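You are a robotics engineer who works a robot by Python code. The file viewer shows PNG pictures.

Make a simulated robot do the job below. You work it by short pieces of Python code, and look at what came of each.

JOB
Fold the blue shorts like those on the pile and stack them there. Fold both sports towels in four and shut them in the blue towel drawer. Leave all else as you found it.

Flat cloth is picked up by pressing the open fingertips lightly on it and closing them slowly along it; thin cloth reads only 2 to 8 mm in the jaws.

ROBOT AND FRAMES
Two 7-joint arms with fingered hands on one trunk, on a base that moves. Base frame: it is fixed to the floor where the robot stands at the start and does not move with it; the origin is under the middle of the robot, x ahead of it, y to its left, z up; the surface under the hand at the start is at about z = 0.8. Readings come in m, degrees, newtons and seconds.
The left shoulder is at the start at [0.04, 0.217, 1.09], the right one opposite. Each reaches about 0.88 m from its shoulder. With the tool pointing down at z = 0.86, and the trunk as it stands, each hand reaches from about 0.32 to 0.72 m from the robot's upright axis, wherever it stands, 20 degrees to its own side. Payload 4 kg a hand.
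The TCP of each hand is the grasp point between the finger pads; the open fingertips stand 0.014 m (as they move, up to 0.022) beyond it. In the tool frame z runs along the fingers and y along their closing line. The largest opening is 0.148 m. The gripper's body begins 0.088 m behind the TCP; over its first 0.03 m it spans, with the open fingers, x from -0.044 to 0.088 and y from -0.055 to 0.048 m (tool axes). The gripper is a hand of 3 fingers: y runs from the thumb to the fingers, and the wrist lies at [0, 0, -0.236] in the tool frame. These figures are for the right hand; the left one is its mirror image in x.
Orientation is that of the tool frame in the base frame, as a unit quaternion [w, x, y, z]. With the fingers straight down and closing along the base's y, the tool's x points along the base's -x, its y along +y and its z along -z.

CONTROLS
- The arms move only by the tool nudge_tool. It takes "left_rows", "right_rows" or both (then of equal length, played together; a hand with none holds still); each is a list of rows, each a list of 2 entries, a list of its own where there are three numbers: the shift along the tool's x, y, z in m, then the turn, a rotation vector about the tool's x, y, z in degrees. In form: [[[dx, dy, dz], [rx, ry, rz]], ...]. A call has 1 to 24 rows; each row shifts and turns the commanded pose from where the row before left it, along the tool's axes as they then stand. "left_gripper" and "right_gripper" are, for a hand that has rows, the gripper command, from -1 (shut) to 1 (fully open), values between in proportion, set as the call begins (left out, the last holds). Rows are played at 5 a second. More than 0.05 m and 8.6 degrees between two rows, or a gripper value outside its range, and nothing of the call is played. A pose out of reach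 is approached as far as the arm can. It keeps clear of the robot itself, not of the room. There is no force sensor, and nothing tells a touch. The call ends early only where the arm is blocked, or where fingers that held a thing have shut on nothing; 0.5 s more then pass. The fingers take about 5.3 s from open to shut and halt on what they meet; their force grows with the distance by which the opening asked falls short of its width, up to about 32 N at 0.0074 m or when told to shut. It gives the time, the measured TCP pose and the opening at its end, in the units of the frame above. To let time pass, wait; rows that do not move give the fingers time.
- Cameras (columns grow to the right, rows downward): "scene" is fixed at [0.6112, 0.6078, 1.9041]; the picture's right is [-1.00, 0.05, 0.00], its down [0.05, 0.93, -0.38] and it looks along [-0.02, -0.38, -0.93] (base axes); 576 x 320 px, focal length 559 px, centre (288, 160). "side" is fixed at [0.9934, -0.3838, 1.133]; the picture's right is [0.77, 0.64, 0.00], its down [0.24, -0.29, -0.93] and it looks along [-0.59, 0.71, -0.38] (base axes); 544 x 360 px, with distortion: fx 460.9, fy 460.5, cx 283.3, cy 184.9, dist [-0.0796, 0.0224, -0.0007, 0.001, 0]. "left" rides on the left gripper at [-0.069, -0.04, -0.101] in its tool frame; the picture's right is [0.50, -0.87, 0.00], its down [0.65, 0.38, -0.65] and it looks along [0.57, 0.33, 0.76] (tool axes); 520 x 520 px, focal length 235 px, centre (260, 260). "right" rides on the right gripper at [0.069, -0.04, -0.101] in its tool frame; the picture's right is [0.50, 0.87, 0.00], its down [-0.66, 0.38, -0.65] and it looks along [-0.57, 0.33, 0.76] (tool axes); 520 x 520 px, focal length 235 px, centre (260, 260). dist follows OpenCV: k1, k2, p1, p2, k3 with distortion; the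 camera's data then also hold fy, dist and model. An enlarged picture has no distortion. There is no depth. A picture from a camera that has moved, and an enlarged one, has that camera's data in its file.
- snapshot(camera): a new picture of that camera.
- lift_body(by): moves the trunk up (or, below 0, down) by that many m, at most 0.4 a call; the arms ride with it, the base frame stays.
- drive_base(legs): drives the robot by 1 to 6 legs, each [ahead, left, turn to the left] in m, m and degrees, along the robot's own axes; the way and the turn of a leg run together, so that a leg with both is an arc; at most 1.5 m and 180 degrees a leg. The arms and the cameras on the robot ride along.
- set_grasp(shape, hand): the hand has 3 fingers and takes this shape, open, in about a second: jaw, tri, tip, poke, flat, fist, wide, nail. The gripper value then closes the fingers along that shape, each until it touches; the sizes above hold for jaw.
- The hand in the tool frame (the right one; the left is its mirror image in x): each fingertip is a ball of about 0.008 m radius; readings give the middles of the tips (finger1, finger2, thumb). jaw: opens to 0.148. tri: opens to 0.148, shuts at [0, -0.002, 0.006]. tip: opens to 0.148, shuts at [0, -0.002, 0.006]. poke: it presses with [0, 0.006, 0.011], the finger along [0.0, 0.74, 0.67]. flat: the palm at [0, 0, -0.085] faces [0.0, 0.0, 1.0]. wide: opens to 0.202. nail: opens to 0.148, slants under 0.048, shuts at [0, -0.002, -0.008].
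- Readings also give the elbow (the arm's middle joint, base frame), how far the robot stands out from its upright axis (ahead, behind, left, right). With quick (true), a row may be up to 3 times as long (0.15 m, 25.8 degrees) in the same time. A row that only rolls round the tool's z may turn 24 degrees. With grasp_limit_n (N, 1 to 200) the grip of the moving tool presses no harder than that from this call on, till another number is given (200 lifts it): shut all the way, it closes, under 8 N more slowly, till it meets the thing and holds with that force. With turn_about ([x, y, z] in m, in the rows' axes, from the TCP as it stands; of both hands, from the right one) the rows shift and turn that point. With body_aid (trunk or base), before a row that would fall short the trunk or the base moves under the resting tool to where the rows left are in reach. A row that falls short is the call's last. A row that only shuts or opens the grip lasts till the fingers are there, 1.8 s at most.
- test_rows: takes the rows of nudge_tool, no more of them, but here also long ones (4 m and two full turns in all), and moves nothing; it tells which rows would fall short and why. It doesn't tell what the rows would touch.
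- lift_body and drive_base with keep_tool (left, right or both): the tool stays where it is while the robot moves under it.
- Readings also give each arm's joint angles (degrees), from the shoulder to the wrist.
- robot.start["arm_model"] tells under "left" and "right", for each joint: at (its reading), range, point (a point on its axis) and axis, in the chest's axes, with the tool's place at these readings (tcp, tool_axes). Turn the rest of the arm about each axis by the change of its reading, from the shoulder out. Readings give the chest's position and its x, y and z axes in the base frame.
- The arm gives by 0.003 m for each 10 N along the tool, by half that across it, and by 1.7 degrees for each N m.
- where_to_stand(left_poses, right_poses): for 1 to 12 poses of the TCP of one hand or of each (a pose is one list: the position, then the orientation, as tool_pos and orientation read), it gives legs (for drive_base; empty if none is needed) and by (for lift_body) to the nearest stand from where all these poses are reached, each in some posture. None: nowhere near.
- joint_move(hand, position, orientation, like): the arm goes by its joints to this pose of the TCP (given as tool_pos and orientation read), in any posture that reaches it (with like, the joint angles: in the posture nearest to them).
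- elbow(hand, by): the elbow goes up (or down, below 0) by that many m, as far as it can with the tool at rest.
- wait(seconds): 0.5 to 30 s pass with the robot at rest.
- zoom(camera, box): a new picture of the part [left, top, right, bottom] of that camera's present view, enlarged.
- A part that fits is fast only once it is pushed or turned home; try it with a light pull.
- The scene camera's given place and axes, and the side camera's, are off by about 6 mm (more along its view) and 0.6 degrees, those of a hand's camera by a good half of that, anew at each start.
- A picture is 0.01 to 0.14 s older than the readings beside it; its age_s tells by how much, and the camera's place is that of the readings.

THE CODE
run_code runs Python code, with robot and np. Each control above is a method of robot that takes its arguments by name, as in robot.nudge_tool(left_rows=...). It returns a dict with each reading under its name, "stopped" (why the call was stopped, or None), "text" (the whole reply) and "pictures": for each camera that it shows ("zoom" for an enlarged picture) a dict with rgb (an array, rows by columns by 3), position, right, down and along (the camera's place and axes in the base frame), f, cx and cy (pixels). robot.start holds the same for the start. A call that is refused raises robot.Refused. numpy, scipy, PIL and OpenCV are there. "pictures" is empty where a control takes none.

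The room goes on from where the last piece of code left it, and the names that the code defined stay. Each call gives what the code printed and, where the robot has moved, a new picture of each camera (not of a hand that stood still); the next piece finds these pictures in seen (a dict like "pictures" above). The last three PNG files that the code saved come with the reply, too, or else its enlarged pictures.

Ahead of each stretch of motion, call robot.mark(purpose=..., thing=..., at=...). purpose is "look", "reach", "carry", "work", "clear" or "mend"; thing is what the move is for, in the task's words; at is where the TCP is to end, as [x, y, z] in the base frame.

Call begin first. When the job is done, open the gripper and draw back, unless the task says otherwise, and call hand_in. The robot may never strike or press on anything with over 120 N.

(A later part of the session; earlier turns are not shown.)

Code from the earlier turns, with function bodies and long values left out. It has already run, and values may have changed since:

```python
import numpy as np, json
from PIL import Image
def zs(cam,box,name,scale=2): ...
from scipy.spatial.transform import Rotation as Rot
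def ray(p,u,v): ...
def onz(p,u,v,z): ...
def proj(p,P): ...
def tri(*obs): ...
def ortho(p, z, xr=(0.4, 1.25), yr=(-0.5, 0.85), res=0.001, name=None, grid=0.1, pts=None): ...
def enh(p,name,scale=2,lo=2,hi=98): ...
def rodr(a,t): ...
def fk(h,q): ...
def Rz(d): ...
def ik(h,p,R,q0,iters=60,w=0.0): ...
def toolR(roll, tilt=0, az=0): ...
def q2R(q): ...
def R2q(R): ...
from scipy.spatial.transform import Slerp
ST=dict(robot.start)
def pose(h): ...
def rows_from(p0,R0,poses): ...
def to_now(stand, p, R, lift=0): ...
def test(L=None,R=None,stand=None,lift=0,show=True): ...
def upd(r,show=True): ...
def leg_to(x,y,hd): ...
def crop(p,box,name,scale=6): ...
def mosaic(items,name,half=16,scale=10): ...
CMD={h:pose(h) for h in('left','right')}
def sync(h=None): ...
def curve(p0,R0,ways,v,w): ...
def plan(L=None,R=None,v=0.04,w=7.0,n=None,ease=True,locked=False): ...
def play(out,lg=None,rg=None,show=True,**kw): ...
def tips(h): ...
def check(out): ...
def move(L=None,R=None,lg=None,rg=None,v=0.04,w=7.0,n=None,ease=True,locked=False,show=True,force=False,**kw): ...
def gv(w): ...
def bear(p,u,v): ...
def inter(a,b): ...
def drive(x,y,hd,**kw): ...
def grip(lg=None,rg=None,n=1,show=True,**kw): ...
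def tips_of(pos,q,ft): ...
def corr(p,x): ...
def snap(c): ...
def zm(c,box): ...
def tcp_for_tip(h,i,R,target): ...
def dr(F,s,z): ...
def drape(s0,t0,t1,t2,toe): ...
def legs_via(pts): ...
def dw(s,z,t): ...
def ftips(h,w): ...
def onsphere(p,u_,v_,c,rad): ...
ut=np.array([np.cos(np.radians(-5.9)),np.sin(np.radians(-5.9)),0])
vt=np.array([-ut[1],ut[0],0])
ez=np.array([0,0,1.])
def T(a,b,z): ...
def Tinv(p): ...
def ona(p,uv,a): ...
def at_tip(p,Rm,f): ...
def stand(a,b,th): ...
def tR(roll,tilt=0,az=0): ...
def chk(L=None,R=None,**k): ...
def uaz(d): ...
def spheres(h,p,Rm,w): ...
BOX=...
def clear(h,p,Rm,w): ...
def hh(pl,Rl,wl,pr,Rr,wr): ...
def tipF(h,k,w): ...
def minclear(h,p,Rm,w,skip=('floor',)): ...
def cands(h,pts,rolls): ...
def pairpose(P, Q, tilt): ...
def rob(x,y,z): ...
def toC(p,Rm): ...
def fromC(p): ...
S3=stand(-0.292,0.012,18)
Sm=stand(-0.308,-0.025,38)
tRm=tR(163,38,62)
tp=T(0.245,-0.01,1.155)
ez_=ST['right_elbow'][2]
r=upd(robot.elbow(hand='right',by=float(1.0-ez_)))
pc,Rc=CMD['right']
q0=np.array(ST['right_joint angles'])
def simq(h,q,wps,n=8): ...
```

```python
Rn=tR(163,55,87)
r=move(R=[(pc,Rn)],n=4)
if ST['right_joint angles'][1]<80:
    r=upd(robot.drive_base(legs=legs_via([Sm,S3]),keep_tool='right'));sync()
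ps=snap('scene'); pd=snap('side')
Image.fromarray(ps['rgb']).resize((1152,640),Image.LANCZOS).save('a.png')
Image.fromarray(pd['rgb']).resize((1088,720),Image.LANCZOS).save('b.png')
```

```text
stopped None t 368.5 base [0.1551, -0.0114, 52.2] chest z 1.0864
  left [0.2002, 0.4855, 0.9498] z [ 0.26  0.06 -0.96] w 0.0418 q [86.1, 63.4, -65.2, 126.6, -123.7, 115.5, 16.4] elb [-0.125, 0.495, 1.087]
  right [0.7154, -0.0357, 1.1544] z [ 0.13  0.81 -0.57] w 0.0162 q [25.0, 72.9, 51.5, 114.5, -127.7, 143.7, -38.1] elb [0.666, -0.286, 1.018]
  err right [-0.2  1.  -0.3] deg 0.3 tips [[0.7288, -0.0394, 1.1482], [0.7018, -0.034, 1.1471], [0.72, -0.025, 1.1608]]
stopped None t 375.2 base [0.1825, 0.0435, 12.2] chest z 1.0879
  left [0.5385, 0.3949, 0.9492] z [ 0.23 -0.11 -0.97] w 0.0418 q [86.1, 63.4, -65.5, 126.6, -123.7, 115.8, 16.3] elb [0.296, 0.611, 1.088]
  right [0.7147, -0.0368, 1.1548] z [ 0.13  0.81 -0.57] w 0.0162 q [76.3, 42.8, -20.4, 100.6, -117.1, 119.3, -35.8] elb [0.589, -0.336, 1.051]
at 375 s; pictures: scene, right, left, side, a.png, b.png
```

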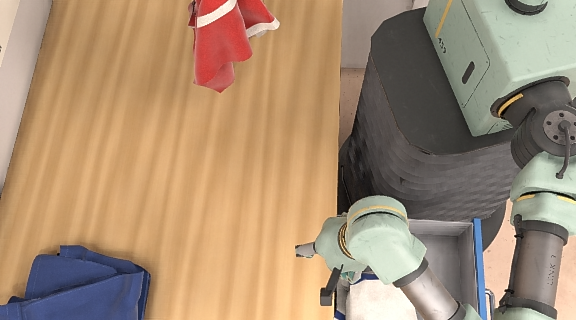

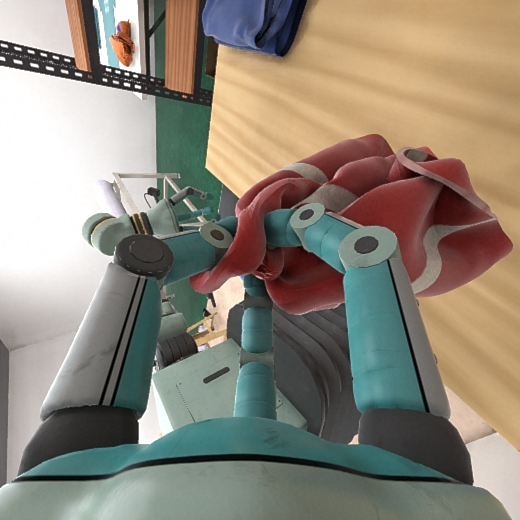

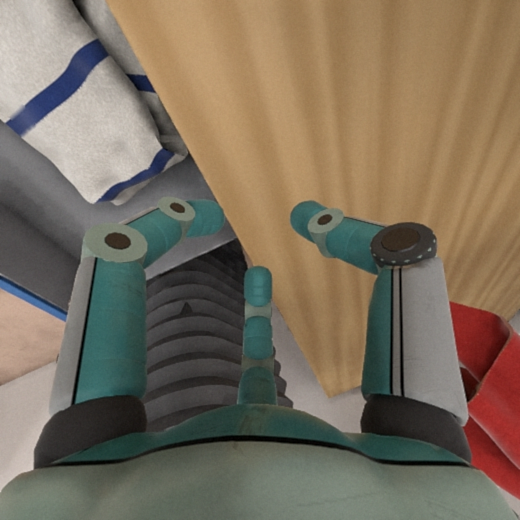

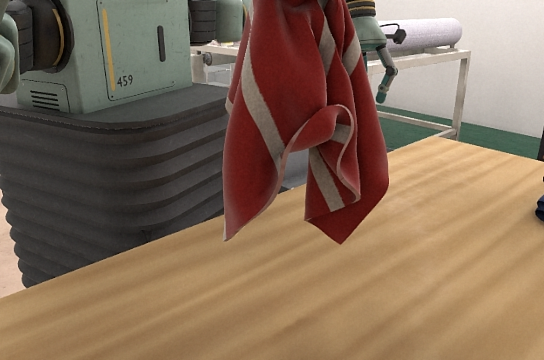

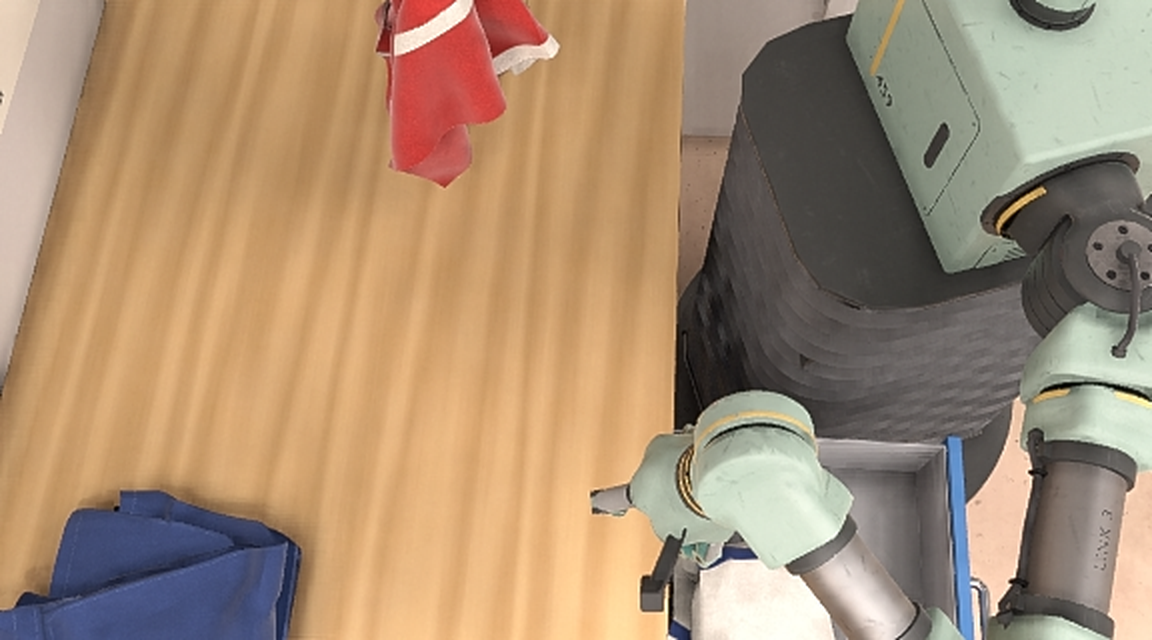

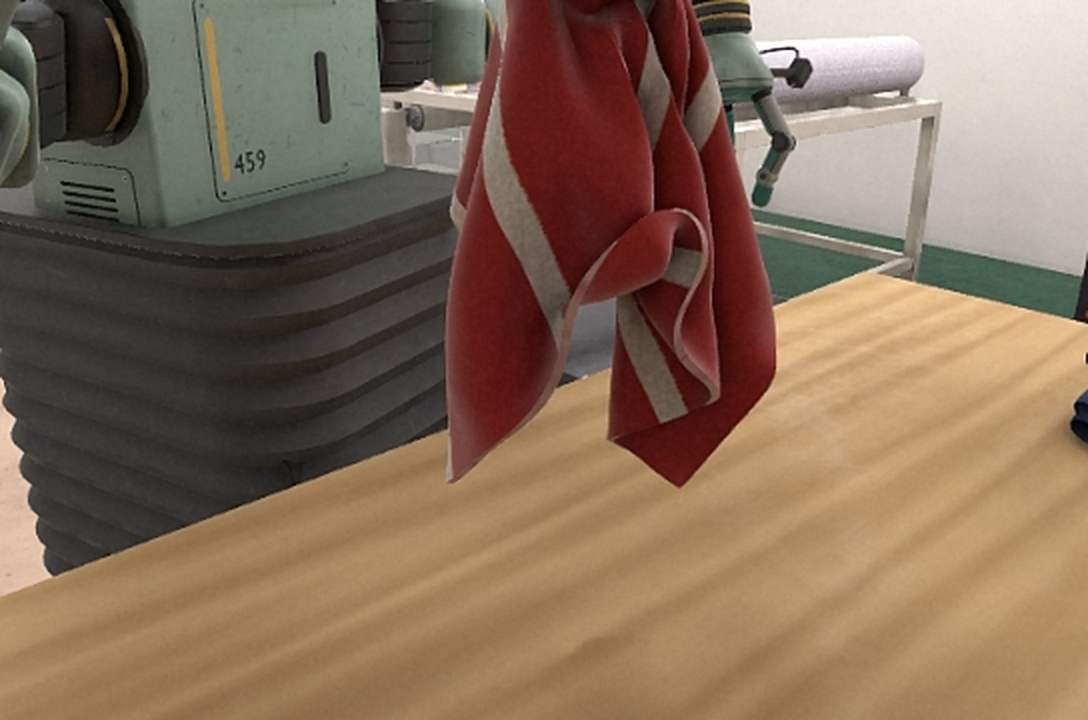

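```python
Z1=zm('scene',[175,30,295,100]);Z2=zm('side',[280,150,410,255])
Image.fromarray(Z1['rgb']).resize((1152,640),Image.LANCZOS).save('a.png')
Image.fromarray(Z2['rgb']).resize((Z2['rgb'].shape[1]*2,Z2['rgb'].shape[0]*2),Image.LANCZOS).save('b.png')
for nm,u1,u2 in [('tip',(446,187),(680,487)),('short',(390,167),(775,372)),('long',(472,160),(610,441))]:
    X,e=tri((ps,u1[0]/2,u1[1]/2),(pd,u2[0]/2,u2[1]/2));print(nm,Tinv(X).round(3),np.round(e,4))
```

```text
tip [0.252 0.051 0.857] [0.001 0.001]
short [0.294 0.076 0.937] [0.0003 0.0003]
long [0.22  0.029 0.882] [0.0033 0.0033]
at 378 s; pictures: a.png, b.png
```

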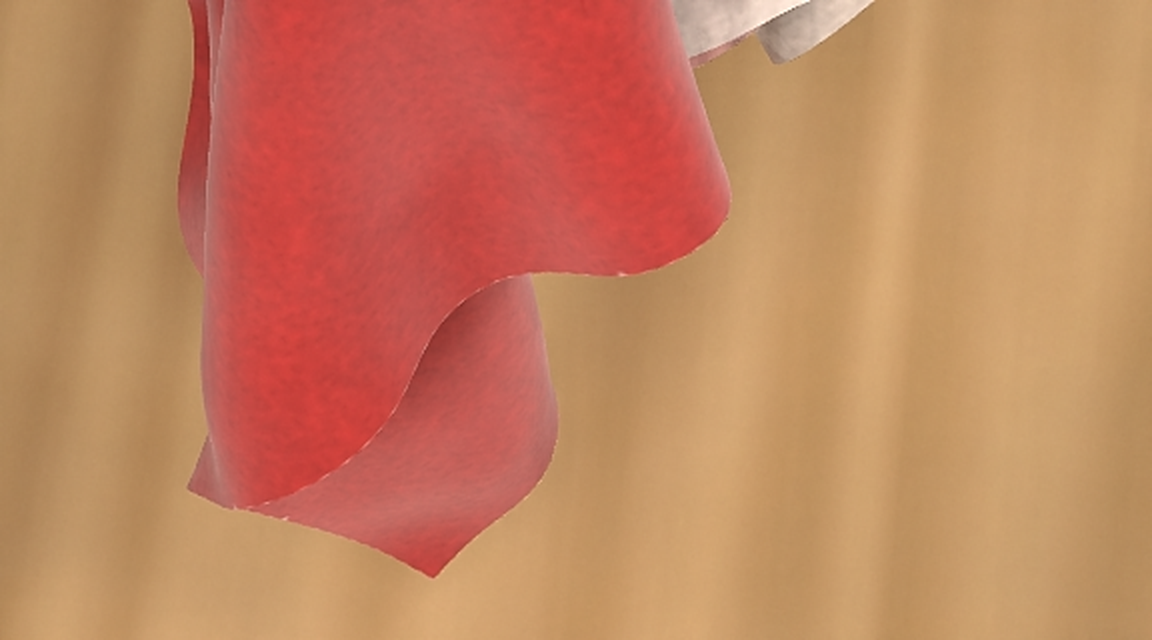

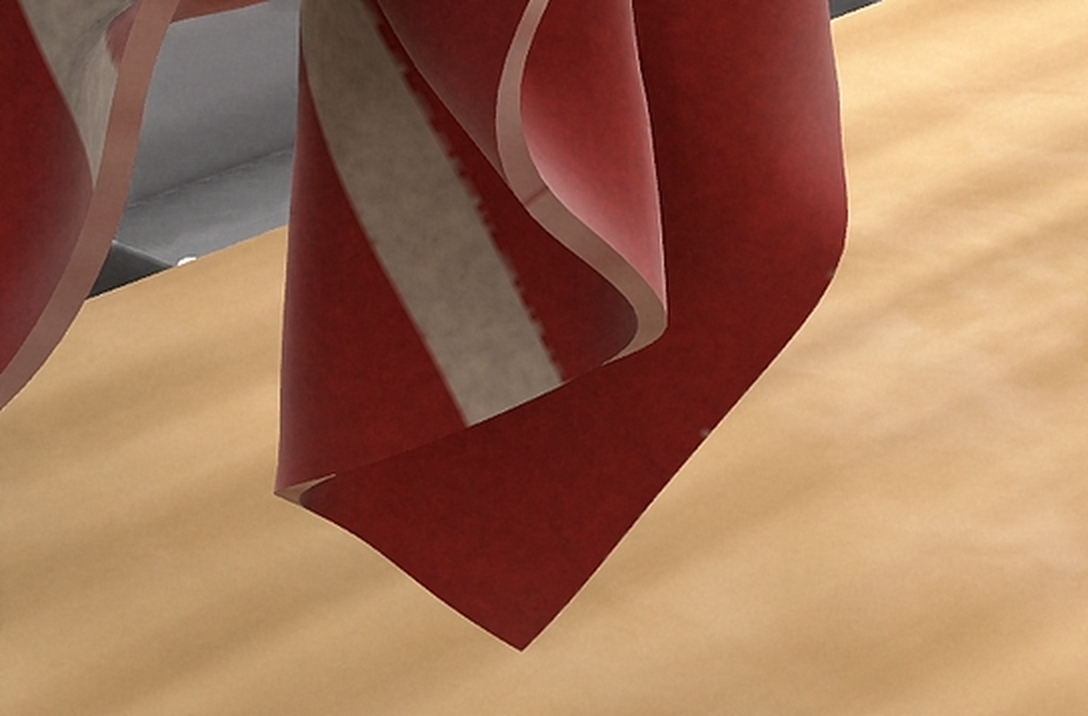

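```python
RRp=tR(118,48,42);rp=T(0.20,0.07,1.305)
RLg=tR(-45,108,-45);gpt=T(0.249,0.106,1.035);pre=gpt-0.10*RLg[:,2]
ql=np.array(ST['left_joint angles']);qr=np.array(ST['right_joint angles'])
print(simq('right',qr,[(rp,RRp)],n=20))
for mid in[tR(40,55,-45),tR(25,60,-45)]:
    L=[(T(0.09,0.30,0.985),mid),(pre,RLg)]
    print(simq('left',ql,L+[(gpt,RLg)],n=20))
    chk(L,[(rp,RRp)],w=8)
q_,e=ik('left',*toC(pre,RLg),simq('left',ql,L,n=20)[-1][0]);print([Tinv(fromC(x)).round(3).tolist() for x in fk('left',q_)[2][3:]])
```

```text
[([117.0, 26.0, -48.0, 98.0, -149.0, 139.0, 9.0], 0.0)]
[([65.0, 65.0, -51.0, 128.0, -102.0, 63.0, -26.0], 0.0001), ([40.0, 40.0, -53.0, 118.0, -161.0, -4.0, -49.0], 0.0002), ([49.0, 26.0, -56.0, 108.0, -161.0, 4.0, -54.0], 0.0003)]
22 every row is in reach
[([62.0, 68.0, -53.0, 129.0, -98.0, 53.0, -42.0], 0.0003), ([40.0, 40.0, -53.0, 118.0, -160.0, -4.0, -50.0], 0.0001), ([49.0, 26.0, -56.0, 108.0, -161.0, 4.0, -54.0], 0.0003)]
22 every row is in reach
[[-0.193, 0.498, 0.874], [-0.11, 0.456, 0.881], [0.023, 0.332, 0.931], [0.06, 0.295, 0.948]]
at 378 s; pictures: scene, side
```

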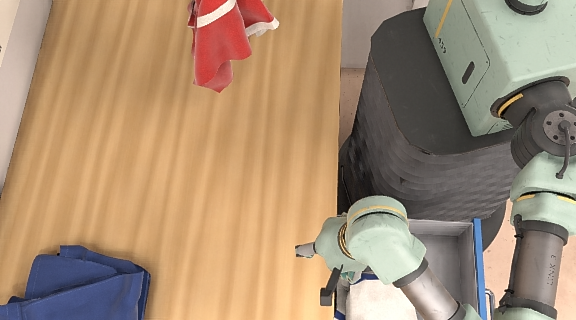

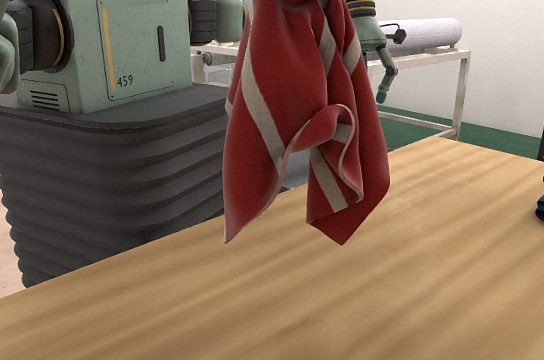

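```python
RRp=tR(128,48,52);rp=T(0.205,0.065,1.295)
RLg=tR(-35,98,-35);gpt=T(0.246,0.111,1.024);pre=gpt-0.10*RLg[:,2]-0.015*ez
L=[(T(0.09,0.29,0.985),tR(35,52,-38)),(pre,RLg)]
print(simq('left',ql,L+[(gpt,RLg)],n=20))
robot.mark(purpose='reach',thing='red sports towel',at=gpt.round(3).tolist())
r=move(L,[(rp,RRp)],w=8,lg=gv(0.045))
r=upd(robot.wait(seconds=1.5),False)
ps=snap('scene'); pd=snap('side');PL=snap('left')
Image.fromarray(ps['rgb']).resize((1152,640),Image.LANCZOS).save('a.png')
Image.fromarray(pd['rgb']).resize((1088,720),Image.LANCZOS).save('b.png')
Image.fromarray(PL['rgb']).resize((1040,1040),Image.LANCZOS).save('c.png')
```

```text
[([70.0, 64.0, -55.0, 134.0, -114.0, 67.0, -22.0], 0.0001), ([29.0, 33.0, -39.0, 132.0, -159.0, 32.0, -77.0], 0.0002), ([40.0, 18.0, -42.0, 118.0, -161.0, 38.0, -82.0], 0.0003)]
stopped None t 383.2 base [0.1825, 0.0435, 12.2] chest z 1.0877
  left [0.6547, 0.1497, 0.994] z [ 0.75 -0.65  0.14] w 0.0446 q [28.2, 32.0, -37.1, 132.5, -157.5, 33.2, -80.3] elb [0.309, 0.474, 0.818]
  right [0.6842, 0.0429, 1.2949] z [ 0.52  0.54 -0.67] w 0.0158 q [113.2, 29.8, -44.7, 98.3, -139.9, 132.2, 3.9] elb [0.591, -0.257, 1.237]
  err left [-0.6 -0.3 -1.1] deg 0.2 tips [[0.6667, 0.1597, 1.0202], [0.6721, 0.1548, 0.9686], [0.6382, 0.1228, 0.9943]]
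  err right [-0.4 -0.7 -0.1] deg 0.1 tips [[0.6953, 0.0306, 1.2882], [0.6753, 0.0482, 1.2874], [0.6946, 0.0495, 1.2999]]
at 385 s; pictures: scene, right, left, side, a.png, b.png, c.png
```

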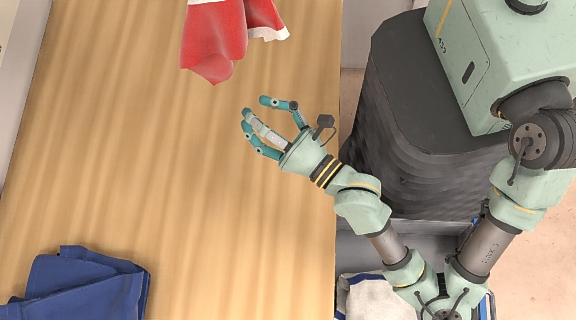

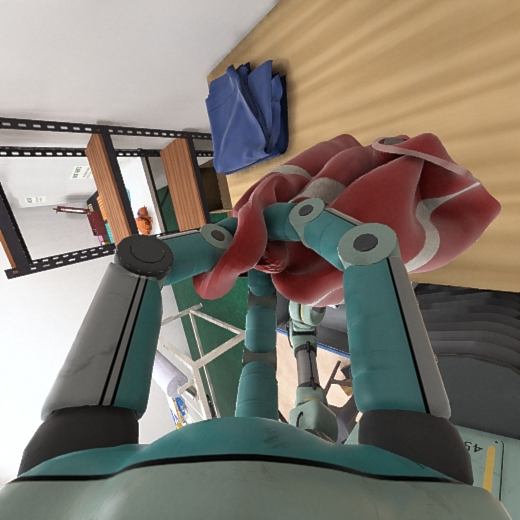

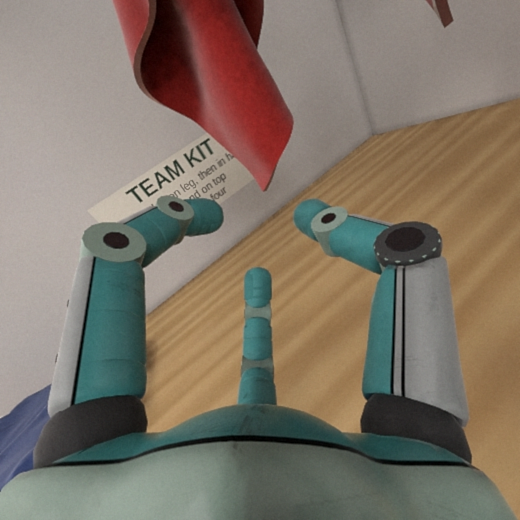

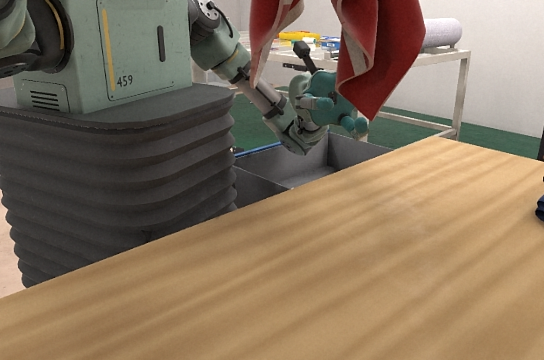

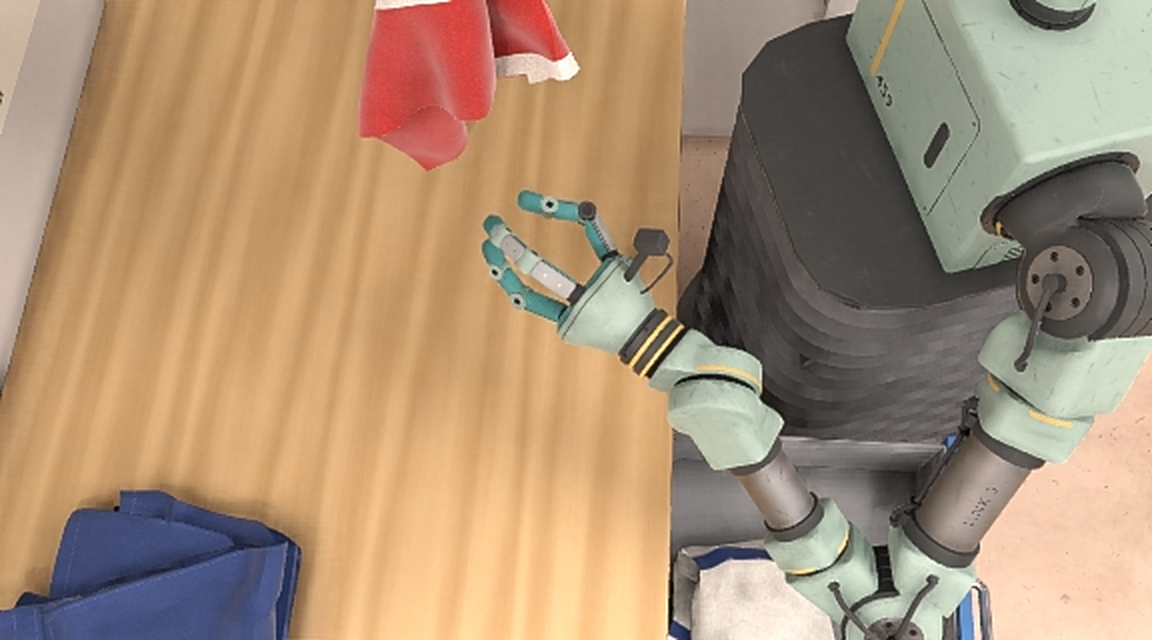

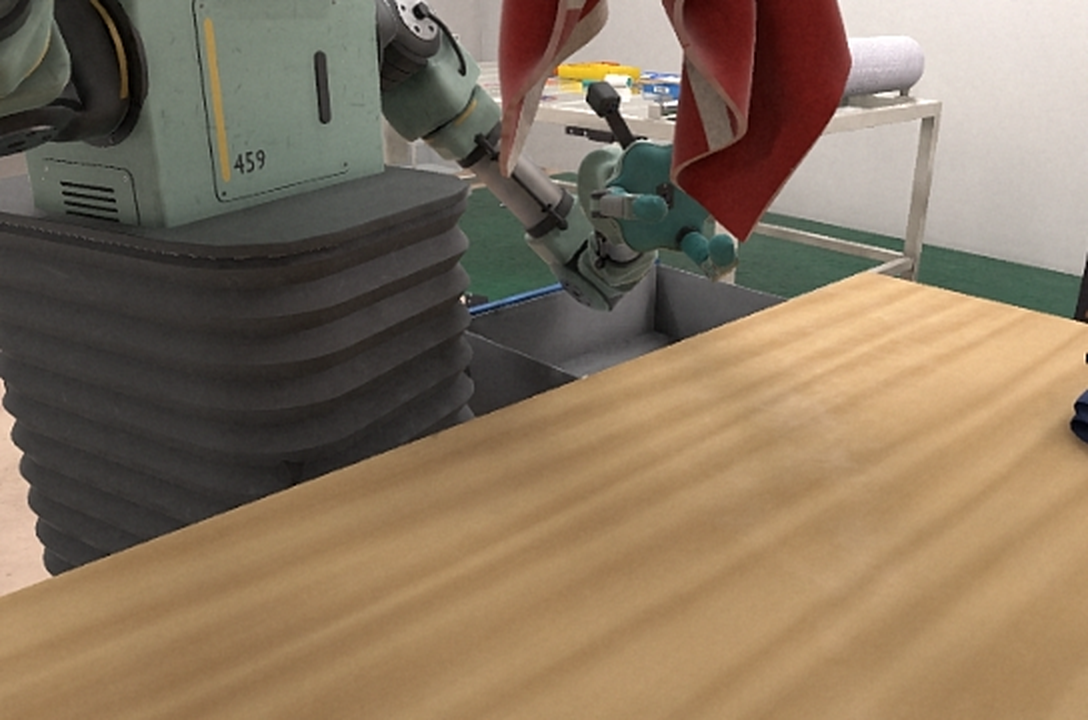

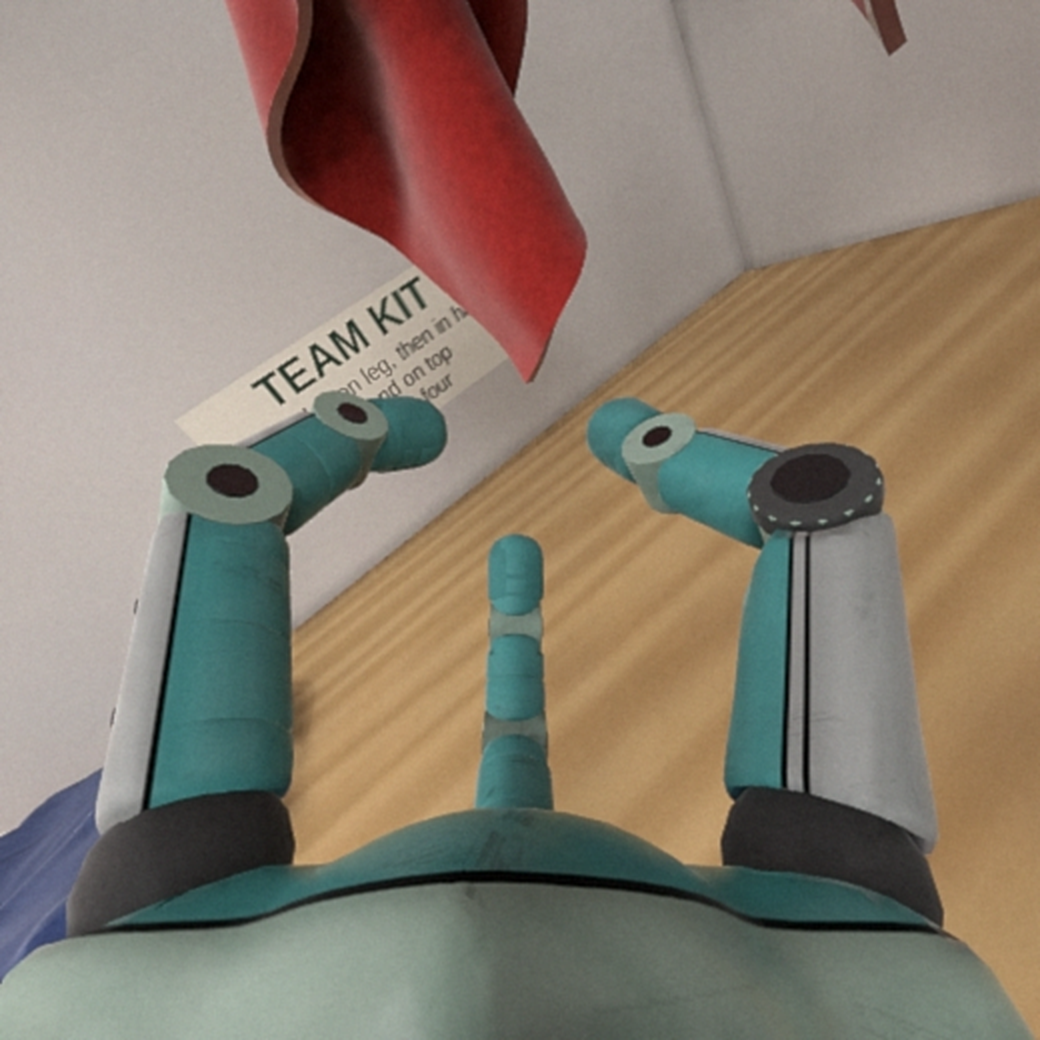

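```python
tipB,e=tri((ps,429/2,171/2),(pd,744/2,243/2),(PL,530/2,381/2));print(Tinv(tipB).round(4),np.round(e,4))
Xl,e=tri((pd,672/2,180/2),(PL,585/2,240/2),(ps,468/2,140/2));print('long',Tinv(Xl).round(4),np.round(e,4))
Xs,e=tri((pd,850/2,68/2),(PL,285/2,180/2),(ps,361/2,135/2));print('short',Tinv(Xs).round(4),np.round(e,4))
def armclear(h,q):
    pp,RR,pts,axs=fk(h,q);P_=[Tinv(fromC(x)) for x in pts];W=Tinv(fromC(pp-0.236*RR[:,2]))
    S=[(P_[3],0.068),(P_[4],0.05),((P_[4]+W)/2,0.04),(W,0.06),((P_[2]+P_[3])/2,0.045)]
    o={b:round(min(float(np.linalg.norm(c-np.clip(c,lo,hi))-r_) for c,r_ in S),3) for b,(lo,hi) in BOX.items() if b!='floor'}
    o['wall']=round(min(c[1]-r_ for c,r_ in S)+0.555,3);return o,P_[3].round(3)
def simpath(h,wps,n=10,every=False):
    q=np.array(ST[h+'_joint angles']);p_,R_=CMD[h];m={}
    for p2_,R2_ in wps:
        sl=Slerp([0,1],Rot.from_matrix([R_,R2_]))
        for s in np.linspace(0,1,n+1)[1:]:
            q,e=ik(h,*toC(p_+(p2_-p_)*s,sl(s).as_matrix()),q)
            o,el=armclear(h,q)
            for k in o: m[k]=min(m.get(k,9),o[k])
        print('  ',h,q.round(0).tolist(),round(float(e),4),'elbow',el.tolist());p_,R_=p2_,R2_
    print('  min clear',m)
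print(armclear('left',ST['left_joint angles']))
simpath('left',[(tipB+0.028*ez,RLg)])
```

```text
[0.244  0.1116 0.9954] [0.0005 0.0022 0.0024]
long [0.2034 0.0923 1.0304] [0.0034 0.0059 0.0049]
short [0.2816 0.1435 1.1017] [0.0078 0.007  0.0024]
({'table': 0.098, 'front': 0.015, 'near': 0.107, 'far': 0.134, 'wall': np.float64(0.794)}, array([-0.213,  0.453,  0.819]))
   left [40.0, 18.0, -42.0, 119.0, -161.0, 38.0, -82.0] 0.0003 elbow [-0.12, 0.396, 0.831]
  min clear {'table': 0.036, 'front': 0.025, 'near': 0.064, 'far': 0.138, 'wall': np.float64(0.741)}
at 385 s; pictures: none, as the robot has not moved
```

```python
pr_,Rr_=CMD['right'];M=Rz(-27)
c=np.array([tipB[0],tipB[1],0]);rp=c+M@(pr_-c);RRp=M@Rr_
RLg=tR(-24,98,-24);gpt=tipB+0.028*ez;pre=gpt-0.06*RLg[:,2]-0.018*ez
simpath('left',[(pre,RLg),(gpt,RLg)]);simpath('right',[(rp,RRp)])
r=move([(pre,RLg)],[(rp,RRp)],w=4)
r=upd(robot.wait(seconds=1.0),False)
ps=snap('scene'); pd=snap('side');PL=snap('left')
Z1=zm('scene',[170,30,290,130]);Z2=zm('side',[300,40,440,150])
Image.fromarray(Z1['rgb']).resize((1152,640),Image.LANCZOS).save('a.png')
Image.fromarray(Z2['rgb']).resize((Z2['rgb'].shape[1]*2,Z2['rgb'].shape[0]*2),Image.LANCZOS).save('b.png')
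Image.fromarray(PL['rgb']).resize((1040,1040),Image.LANCZOS).save('c.png')
```

```text
left [12.0, -14.0, -10.0, 133.0, -161.0, 70.0, -137.0] 0.018 elbow [-0.194, 0.174, 0.75]
   left [21.0, -16.0, -14.0, 124.0, -161.0, 67.0, -131.0] 0.0446 elbow [-0.143, 0.178, 0.773]
  min clear {'table': 0.027, 'front': 0.011, 'near': -0.059, 'far': 0.14, 'wall': np.float64(0.652)}
   right [124.0, 22.0, -60.0, 100.0, -155.0, 144.0, 25.0] 0.0 elbow [0.116, -0.201, 1.296]
  min clear {'table': 0.339, 'front': 0.666, 'near': 0.604, 'far': 0.874, 'wall': np.float64(0.248)}
left hand would fall short: row 7 (row 7: the arm would meet the robot's body; short by 0.006 m and 2.0 degrees; another posture of the arm reaches the last pose; with body_aid the robot looks for a place from which the rows are in reach)
left fingertips at the last pose, as now bent (base frame): [[0.686, 0.127, 1.023], [0.692, 0.124, 0.971], [0.666, 0.085, 0.997]]
right fingertips at the last pose, as now bent (base frame): [[0.675, 0.051, 1.288], [0.664, 0.076, 1.287], [0.683, 0.068, 1.3]]
Traceback (most recent call last):
  File "code167", line 6, in <module>
    r=move([(pre,RLg)],[(rp,RRp)],w=4)
  File "code11", line 60, in move
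    if not check(out) and not force: raise RuntimeError('not reachable')
                                     ^^^^^^^^^^^^^^^^^^^^^^^^^^^^^^^^^^^
RuntimeError: not reachable
at 385 s; pictures: scene, side
```

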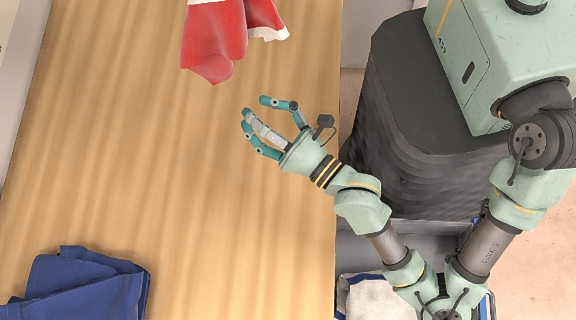

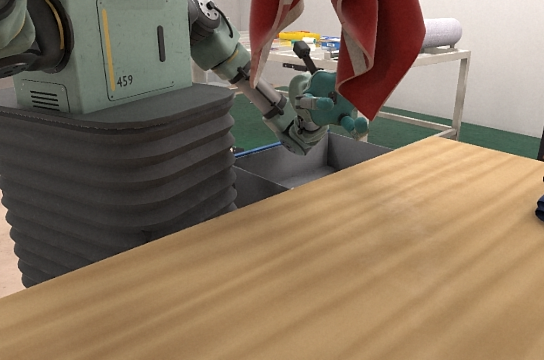

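```python
def simpath(h,wps,n=10,show=True):
    q=np.array(ST[h+'_joint angles']);p_,R_=CMD[h];m={};em=0
    for p2_,R2_ in wps:
        sl=Slerp([0,1],Rot.from_matrix([R_,R2_]))
        for s in np.linspace(0,1,n+1)[1:]:
            q,e=ik(h,*toC(p_+(p2_-p_)*s,sl(s).as_matrix()),q);em=max(em,e)
            o,el=armclear(h,q)
            for k in o: m[k]=min(m.get(k,9),float(o[k]))
        if show: print('  ',h,q.round(0).tolist(),round(float(e),4),'elbow',el.tolist())
        p_,R_=p2_,R2_
    if show: print('  min clear',m)
    return min(m.values()) if em<0.004 else -1
pr_,Rr_=CMD['right'];M=Rz(-48)
c=np.array([tipB[0],tipB[1],0]);rp=c+M@(pr_-c);RRp=tR(80,42,25)
RLg=tR(-37,98,-37);gpt=tipB+0.028*ez;pre=gpt-0.07*RLg[:,2]-0.018*ez
a=simpath('left',[(pre,RLg),(gpt,RLg)]);b=simpath('right',[(rp,RRp)])
assert min(a,b)>0.012
r=move([(pre,RLg)],[(rp,RRp)],w=5)
r=upd(robot.wait(seconds=1.0),False)
ps=snap('scene'); pd=snap('side');PL=snap('left')
Z1=zm('scene',[170,30,290,130]);Z2=zm('side',[300,40,440,150])
Image.fromarray(Z1['rgb']).resize((1152,640),Image.LANCZOS).save('a.png')
Image.fromarray(Z2['rgb']).resize((Z2['rgb'].shape[1]*2,Z2['rgb'].shape[0]*2),Image.LANCZOS).save('b.png')
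Image.fromarray(PL['rgb']).resize((1040,1040),Image.LANCZOS).save('c.png')
```

```text
left [33.0, 30.0, -41.0, 126.0, -154.0, 30.0, -81.0] 0.0002 elbow [-0.186, 0.45, 0.828]
   left [41.0, 20.0, -43.0, 118.0, -157.0, 35.0, -82.0] 0.0002 elbow [-0.119, 0.408, 0.84]
  min clear {'table': 0.04, 'front': 0.019, 'near': 0.078, 'far': 0.133, 'wall': 0.747}
   right [124.0, 17.0, -60.0, 91.0, -158.0, 150.0, 39.0] 0.0 elbow [0.112, -0.169, 1.302]
  min clear {'table': 0.339, 'front': 0.654, 'near': 0.599, 'far': 0.868, 'wall': 0.251}
stopped None t 388.1 base [0.1825, 0.0435, 12.2] chest z 1.0884
  left [0.6776, 0.1332, 0.9946] z [ 0.72 -0.68  0.14] w 0.0446 q [30.2, 27.3, -36.6, 127.1, -149.2, 33.7, -89.8] elb [0.331, 0.451, 0.814]
  right [0.668, 0.0892, 1.2948] z [ 0.63  0.22 -0.74] w 0.0151 q [130.2, 20.1, -68.8, 92.5, -139.6, 134.5, 52.0] elb [0.548, -0.201, 1.325]
  err left [ 0.2  0.  -1.1] deg 0.2 tips [[0.6901, 0.1428, 1.0208], [0.695, 0.1377, 0.9692], [0.6602, 0.1069, 0.995]]
  err right [ 0.5 -0.8 -0.2] deg 0.5 tips [[0.6685, 0.0717, 1.2853], [0.6595, 0.0977, 1.2887], [0.6797, 0.0862, 1.2964]]
at 389 s; pictures: scene, right, left, side, a.png, b.png, c.png
```

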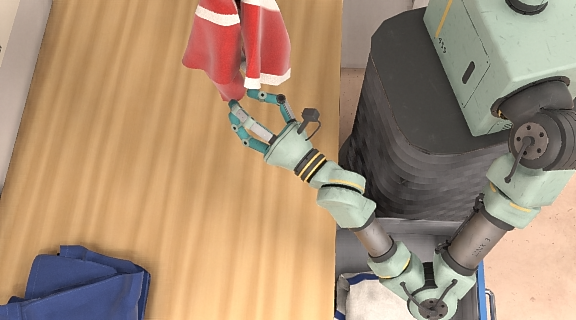

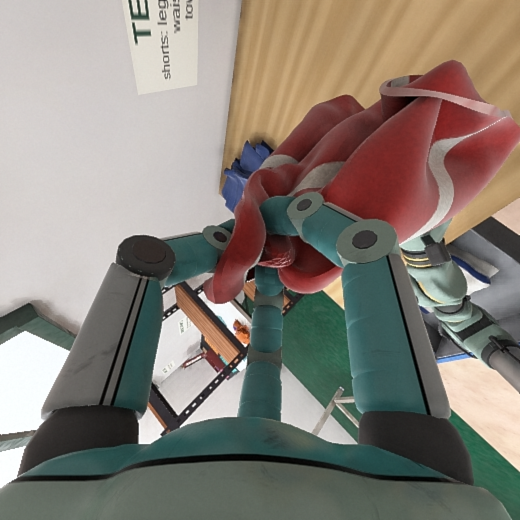

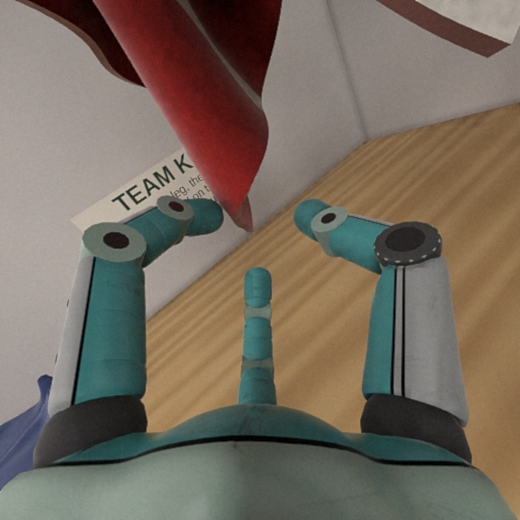

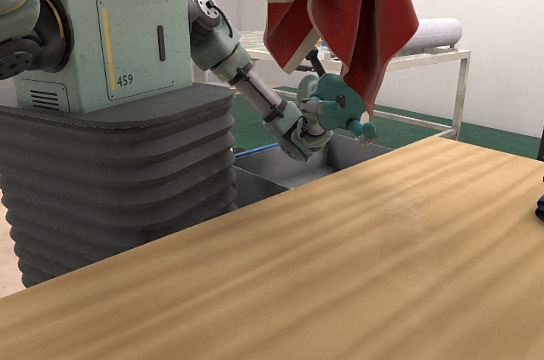

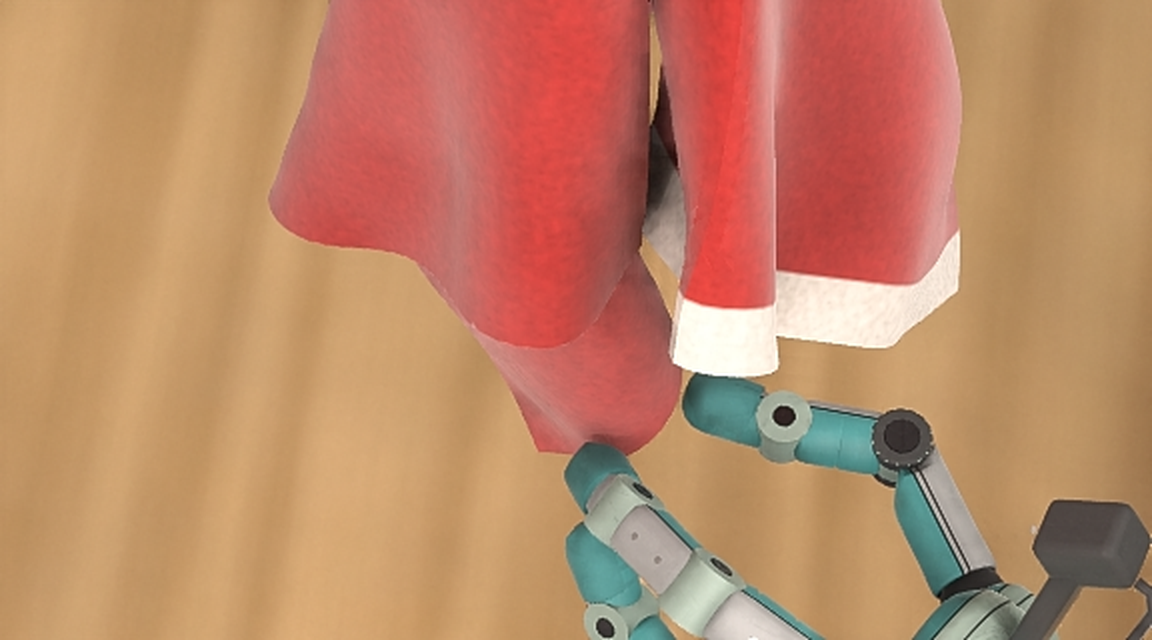

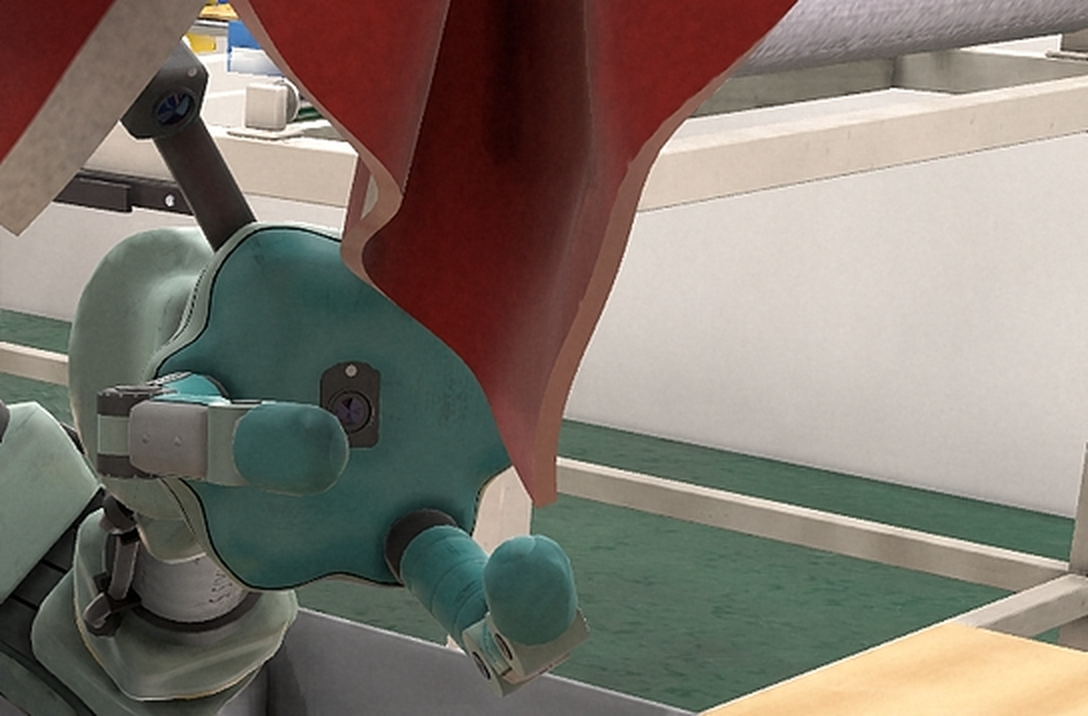

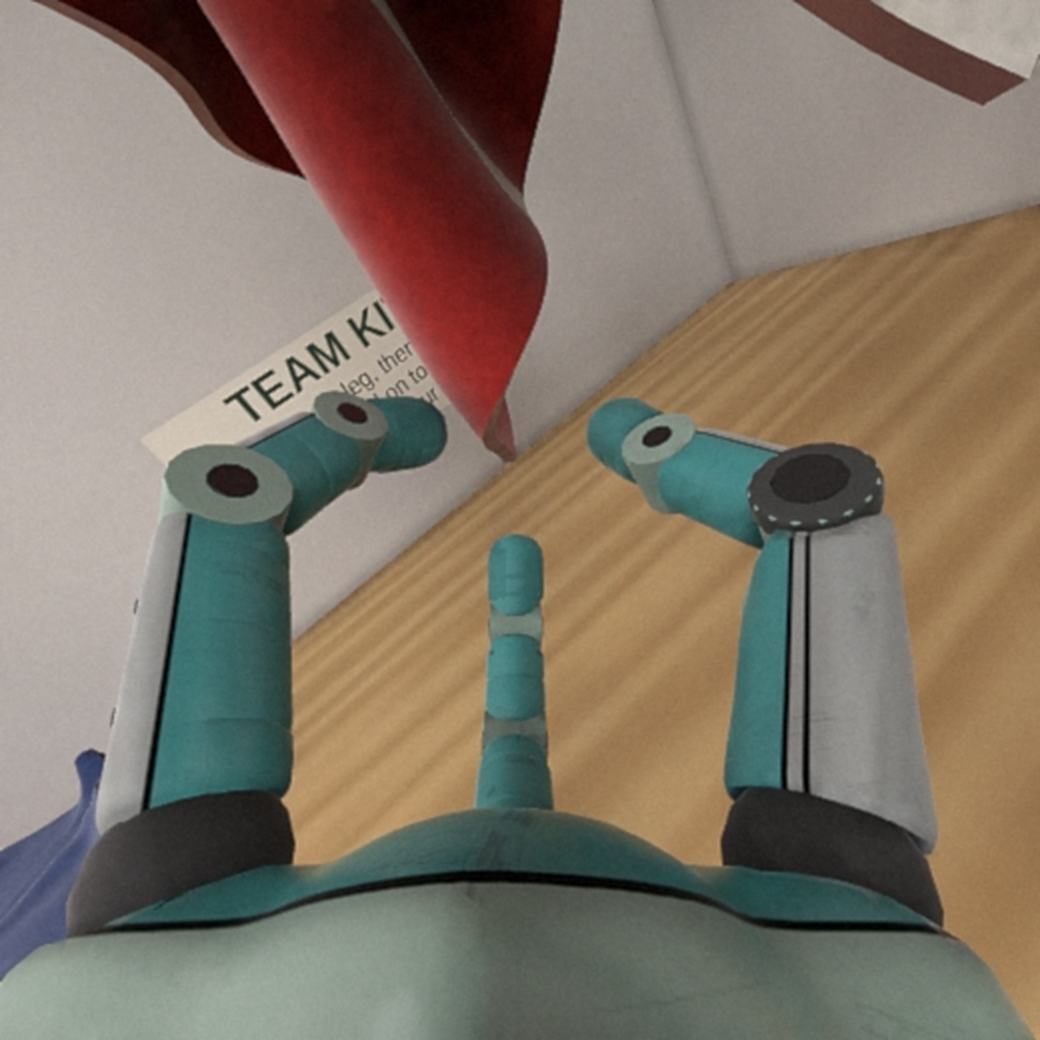

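```python
tipB,e=tri((Z1,539/2,451/2),(Z2,545/2,505/2),(PL,510/2,461/2));print(Tinv(tipB).round(4),np.round(e,4))
pl_,Rl_=pose('left');print('tip in tool',(Rl_.T@(tipB-pl_)).round(4))
Xl,e=tri((Z1,681/2,390/2),(Z2,345/2,255/2),(PL,546/2,262/2));print('curl',(Rl_.T@(Xl-pl_)).round(4),np.round(e,4))
Xm,e=tri((Z2,470/2,375/2),(PL,497/2,405/2));print('long mid',(Rl_.T@(Xm-pl_)).round(4),np.round(e,4))
Xs,e=tri((Z1,470/2,325/2),(Z2,610/2,260/2));print('short',(Rl_.T@(Xs-pl_)).round(4),np.round(e,4))
print('up in tool',(Rl_.T@ez).round(2))
```

```text
[0.2229 0.1386 0.9909] [0.0005 0.0011 0.0009]
tip in tool [0.0085 0.0088 0.0353]
curl [-0.0406 -0.025   0.0067] [0.009  0.0027 0.0094]
long mid [-0.0166 -0.0031  0.0223] [0.0018 0.0018]
short [-0.0382  0.0096  0.0605] [0.0008 0.0008]
up in tool [-0.99 -0.    0.14]
at 389 s; pictures: none, as the robot has not moved
```

```python
pc,Rc=CMD['left']
L=[(pc+Rc@np.array([-0.008,0.008,0.022]),Rc),(pc+Rc@np.array([-0.022,0.006,0.031]),Rc)]
assert simpath('left',L)>0.012
robot.mark(purpose='reach',thing='red sports towel',at=L[-1][0].round(3).tolist())
r=move(L,n=5,lg=gv(0.05))
zs('left',[150,130,370,330],'a.png',1.6)
zs('side',[300,50,420,150],'b.png',2)
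```

```text
left [34.0, 25.0, -38.0, 123.0, -148.0, 34.0, -90.0] 0.0 elbow [-0.165, 0.427, 0.822]
   left [36.0, 24.0, -37.0, 123.0, -150.0, 37.0, -89.0] 0.0001 elbow [-0.151, 0.422, 0.827]
  min clear {'table': 0.054, 'front': 0.037, 'near': 0.085, 'far': 0.152, 'wall': 0.777}
stopped None t 390.9 base [0.1825, 0.0435, 12.2] chest z 1.0884
  left [0.7019, 0.1187, 1.0211] z [ 0.72 -0.68  0.14] w 0.0497 q [35.9, 23.3, -37.0, 124.2, -150.9, 38.1, -89.2] elb [0.367, 0.435, 0.826]
  right [0.6681, 0.089, 1.2948] z [ 0.64  0.22 -0.74] w 0.0151 q [130.3, 20.1, -68.7, 92.5, -139.6, 134.5, 52.0] elb [0.548, -0.201, 1.325]
  err left [ 0.2 -0.  -0.7] deg 0.3 tips [[0.7152, 0.1298, 1.0505], [0.7195, 0.1235, 0.9941], [0.6836, 0.0894, 1.0215]]
at 391 s; pictures: scene, left, side, a.png, b.png
```

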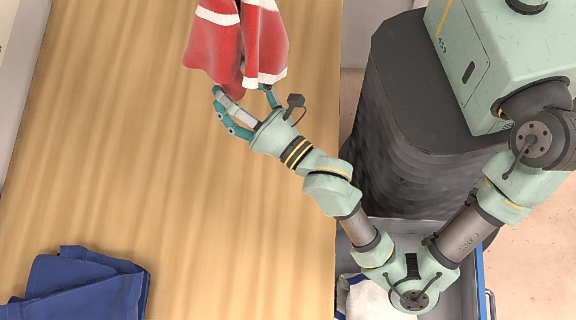

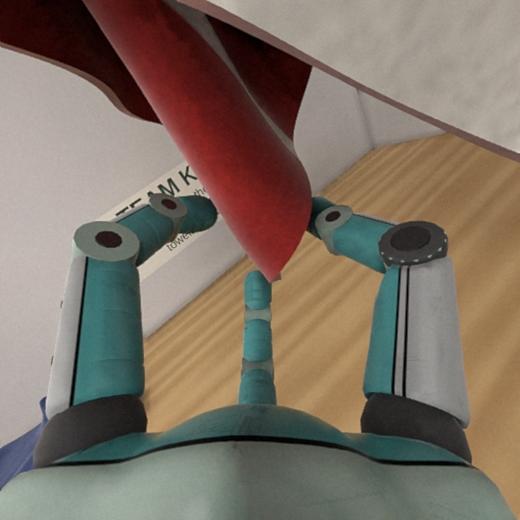

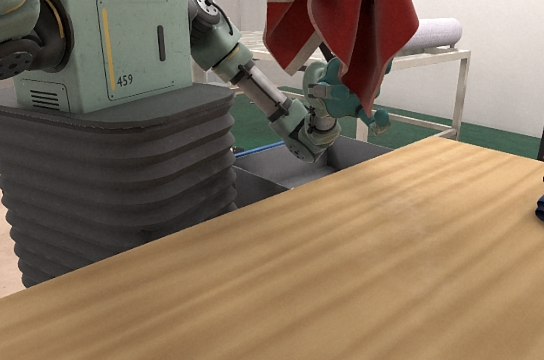

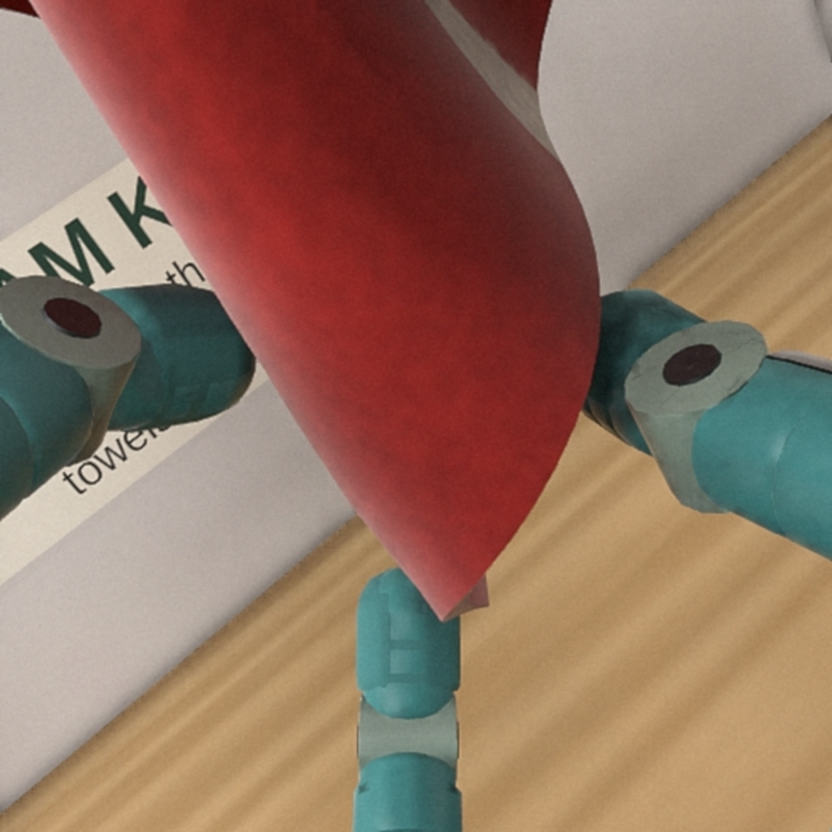

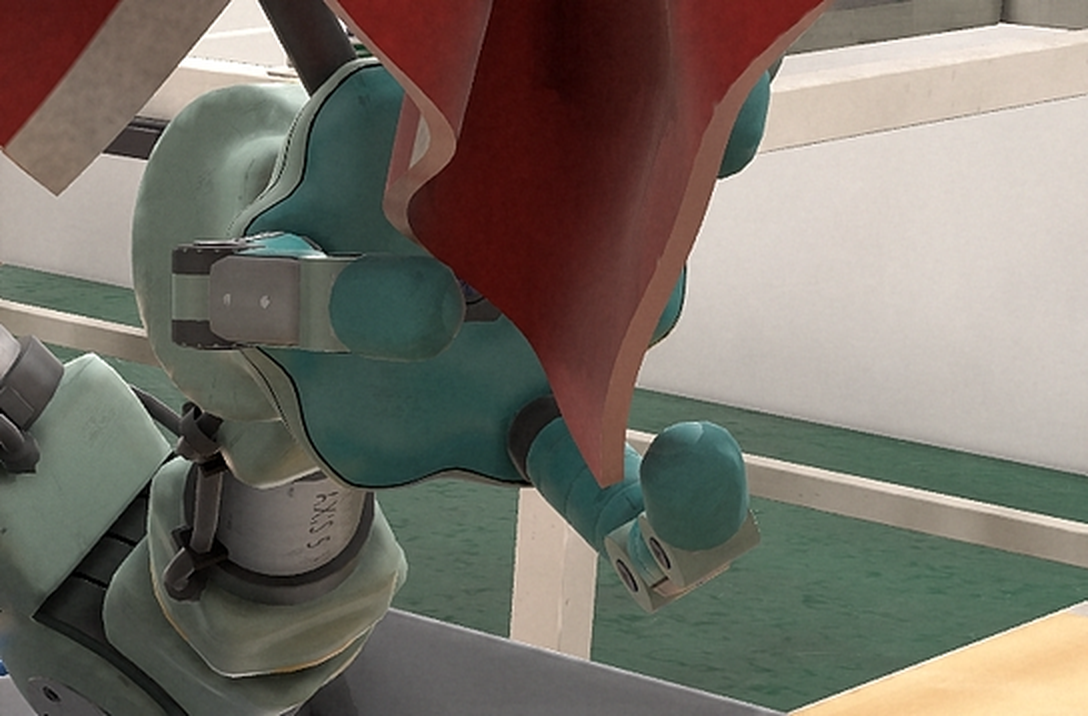

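```python
r=grip(lg=-1,n=9,grasp_limit_n=16)
zs('left',[150,130,370,330],'a.png',1.6)
zs('side',[300,50,420,150],'b.png',2)
```

```text
stopped None t 396.6 base [0.1825, 0.0435, 12.2] chest z 1.0884
  left [0.7019, 0.1183, 1.0207] z [ 0.72 -0.68  0.14] w 0.0 q [35.8, 23.2, -37.1, 124.1, -150.9, 38.1, -89.2] elb [0.367, 0.434, 0.825]
  right [0.6681, 0.089, 1.2947] z [ 0.64  0.22 -0.74] w 0.0151 q [130.2, 20.1, -68.7, 92.5, -139.6, 134.5, 52.0] elb [0.548, -0.201, 1.325]
  tips left [[-0.006, 0.0046, 0.0076], [0.0071, 0.0052, 0.0065], [-0.0003, -0.0114, 0.0074]] err [ 0.2 -0.4 -1.1]
at 397 s; pictures: scene, left, side, a.png, b.png
```

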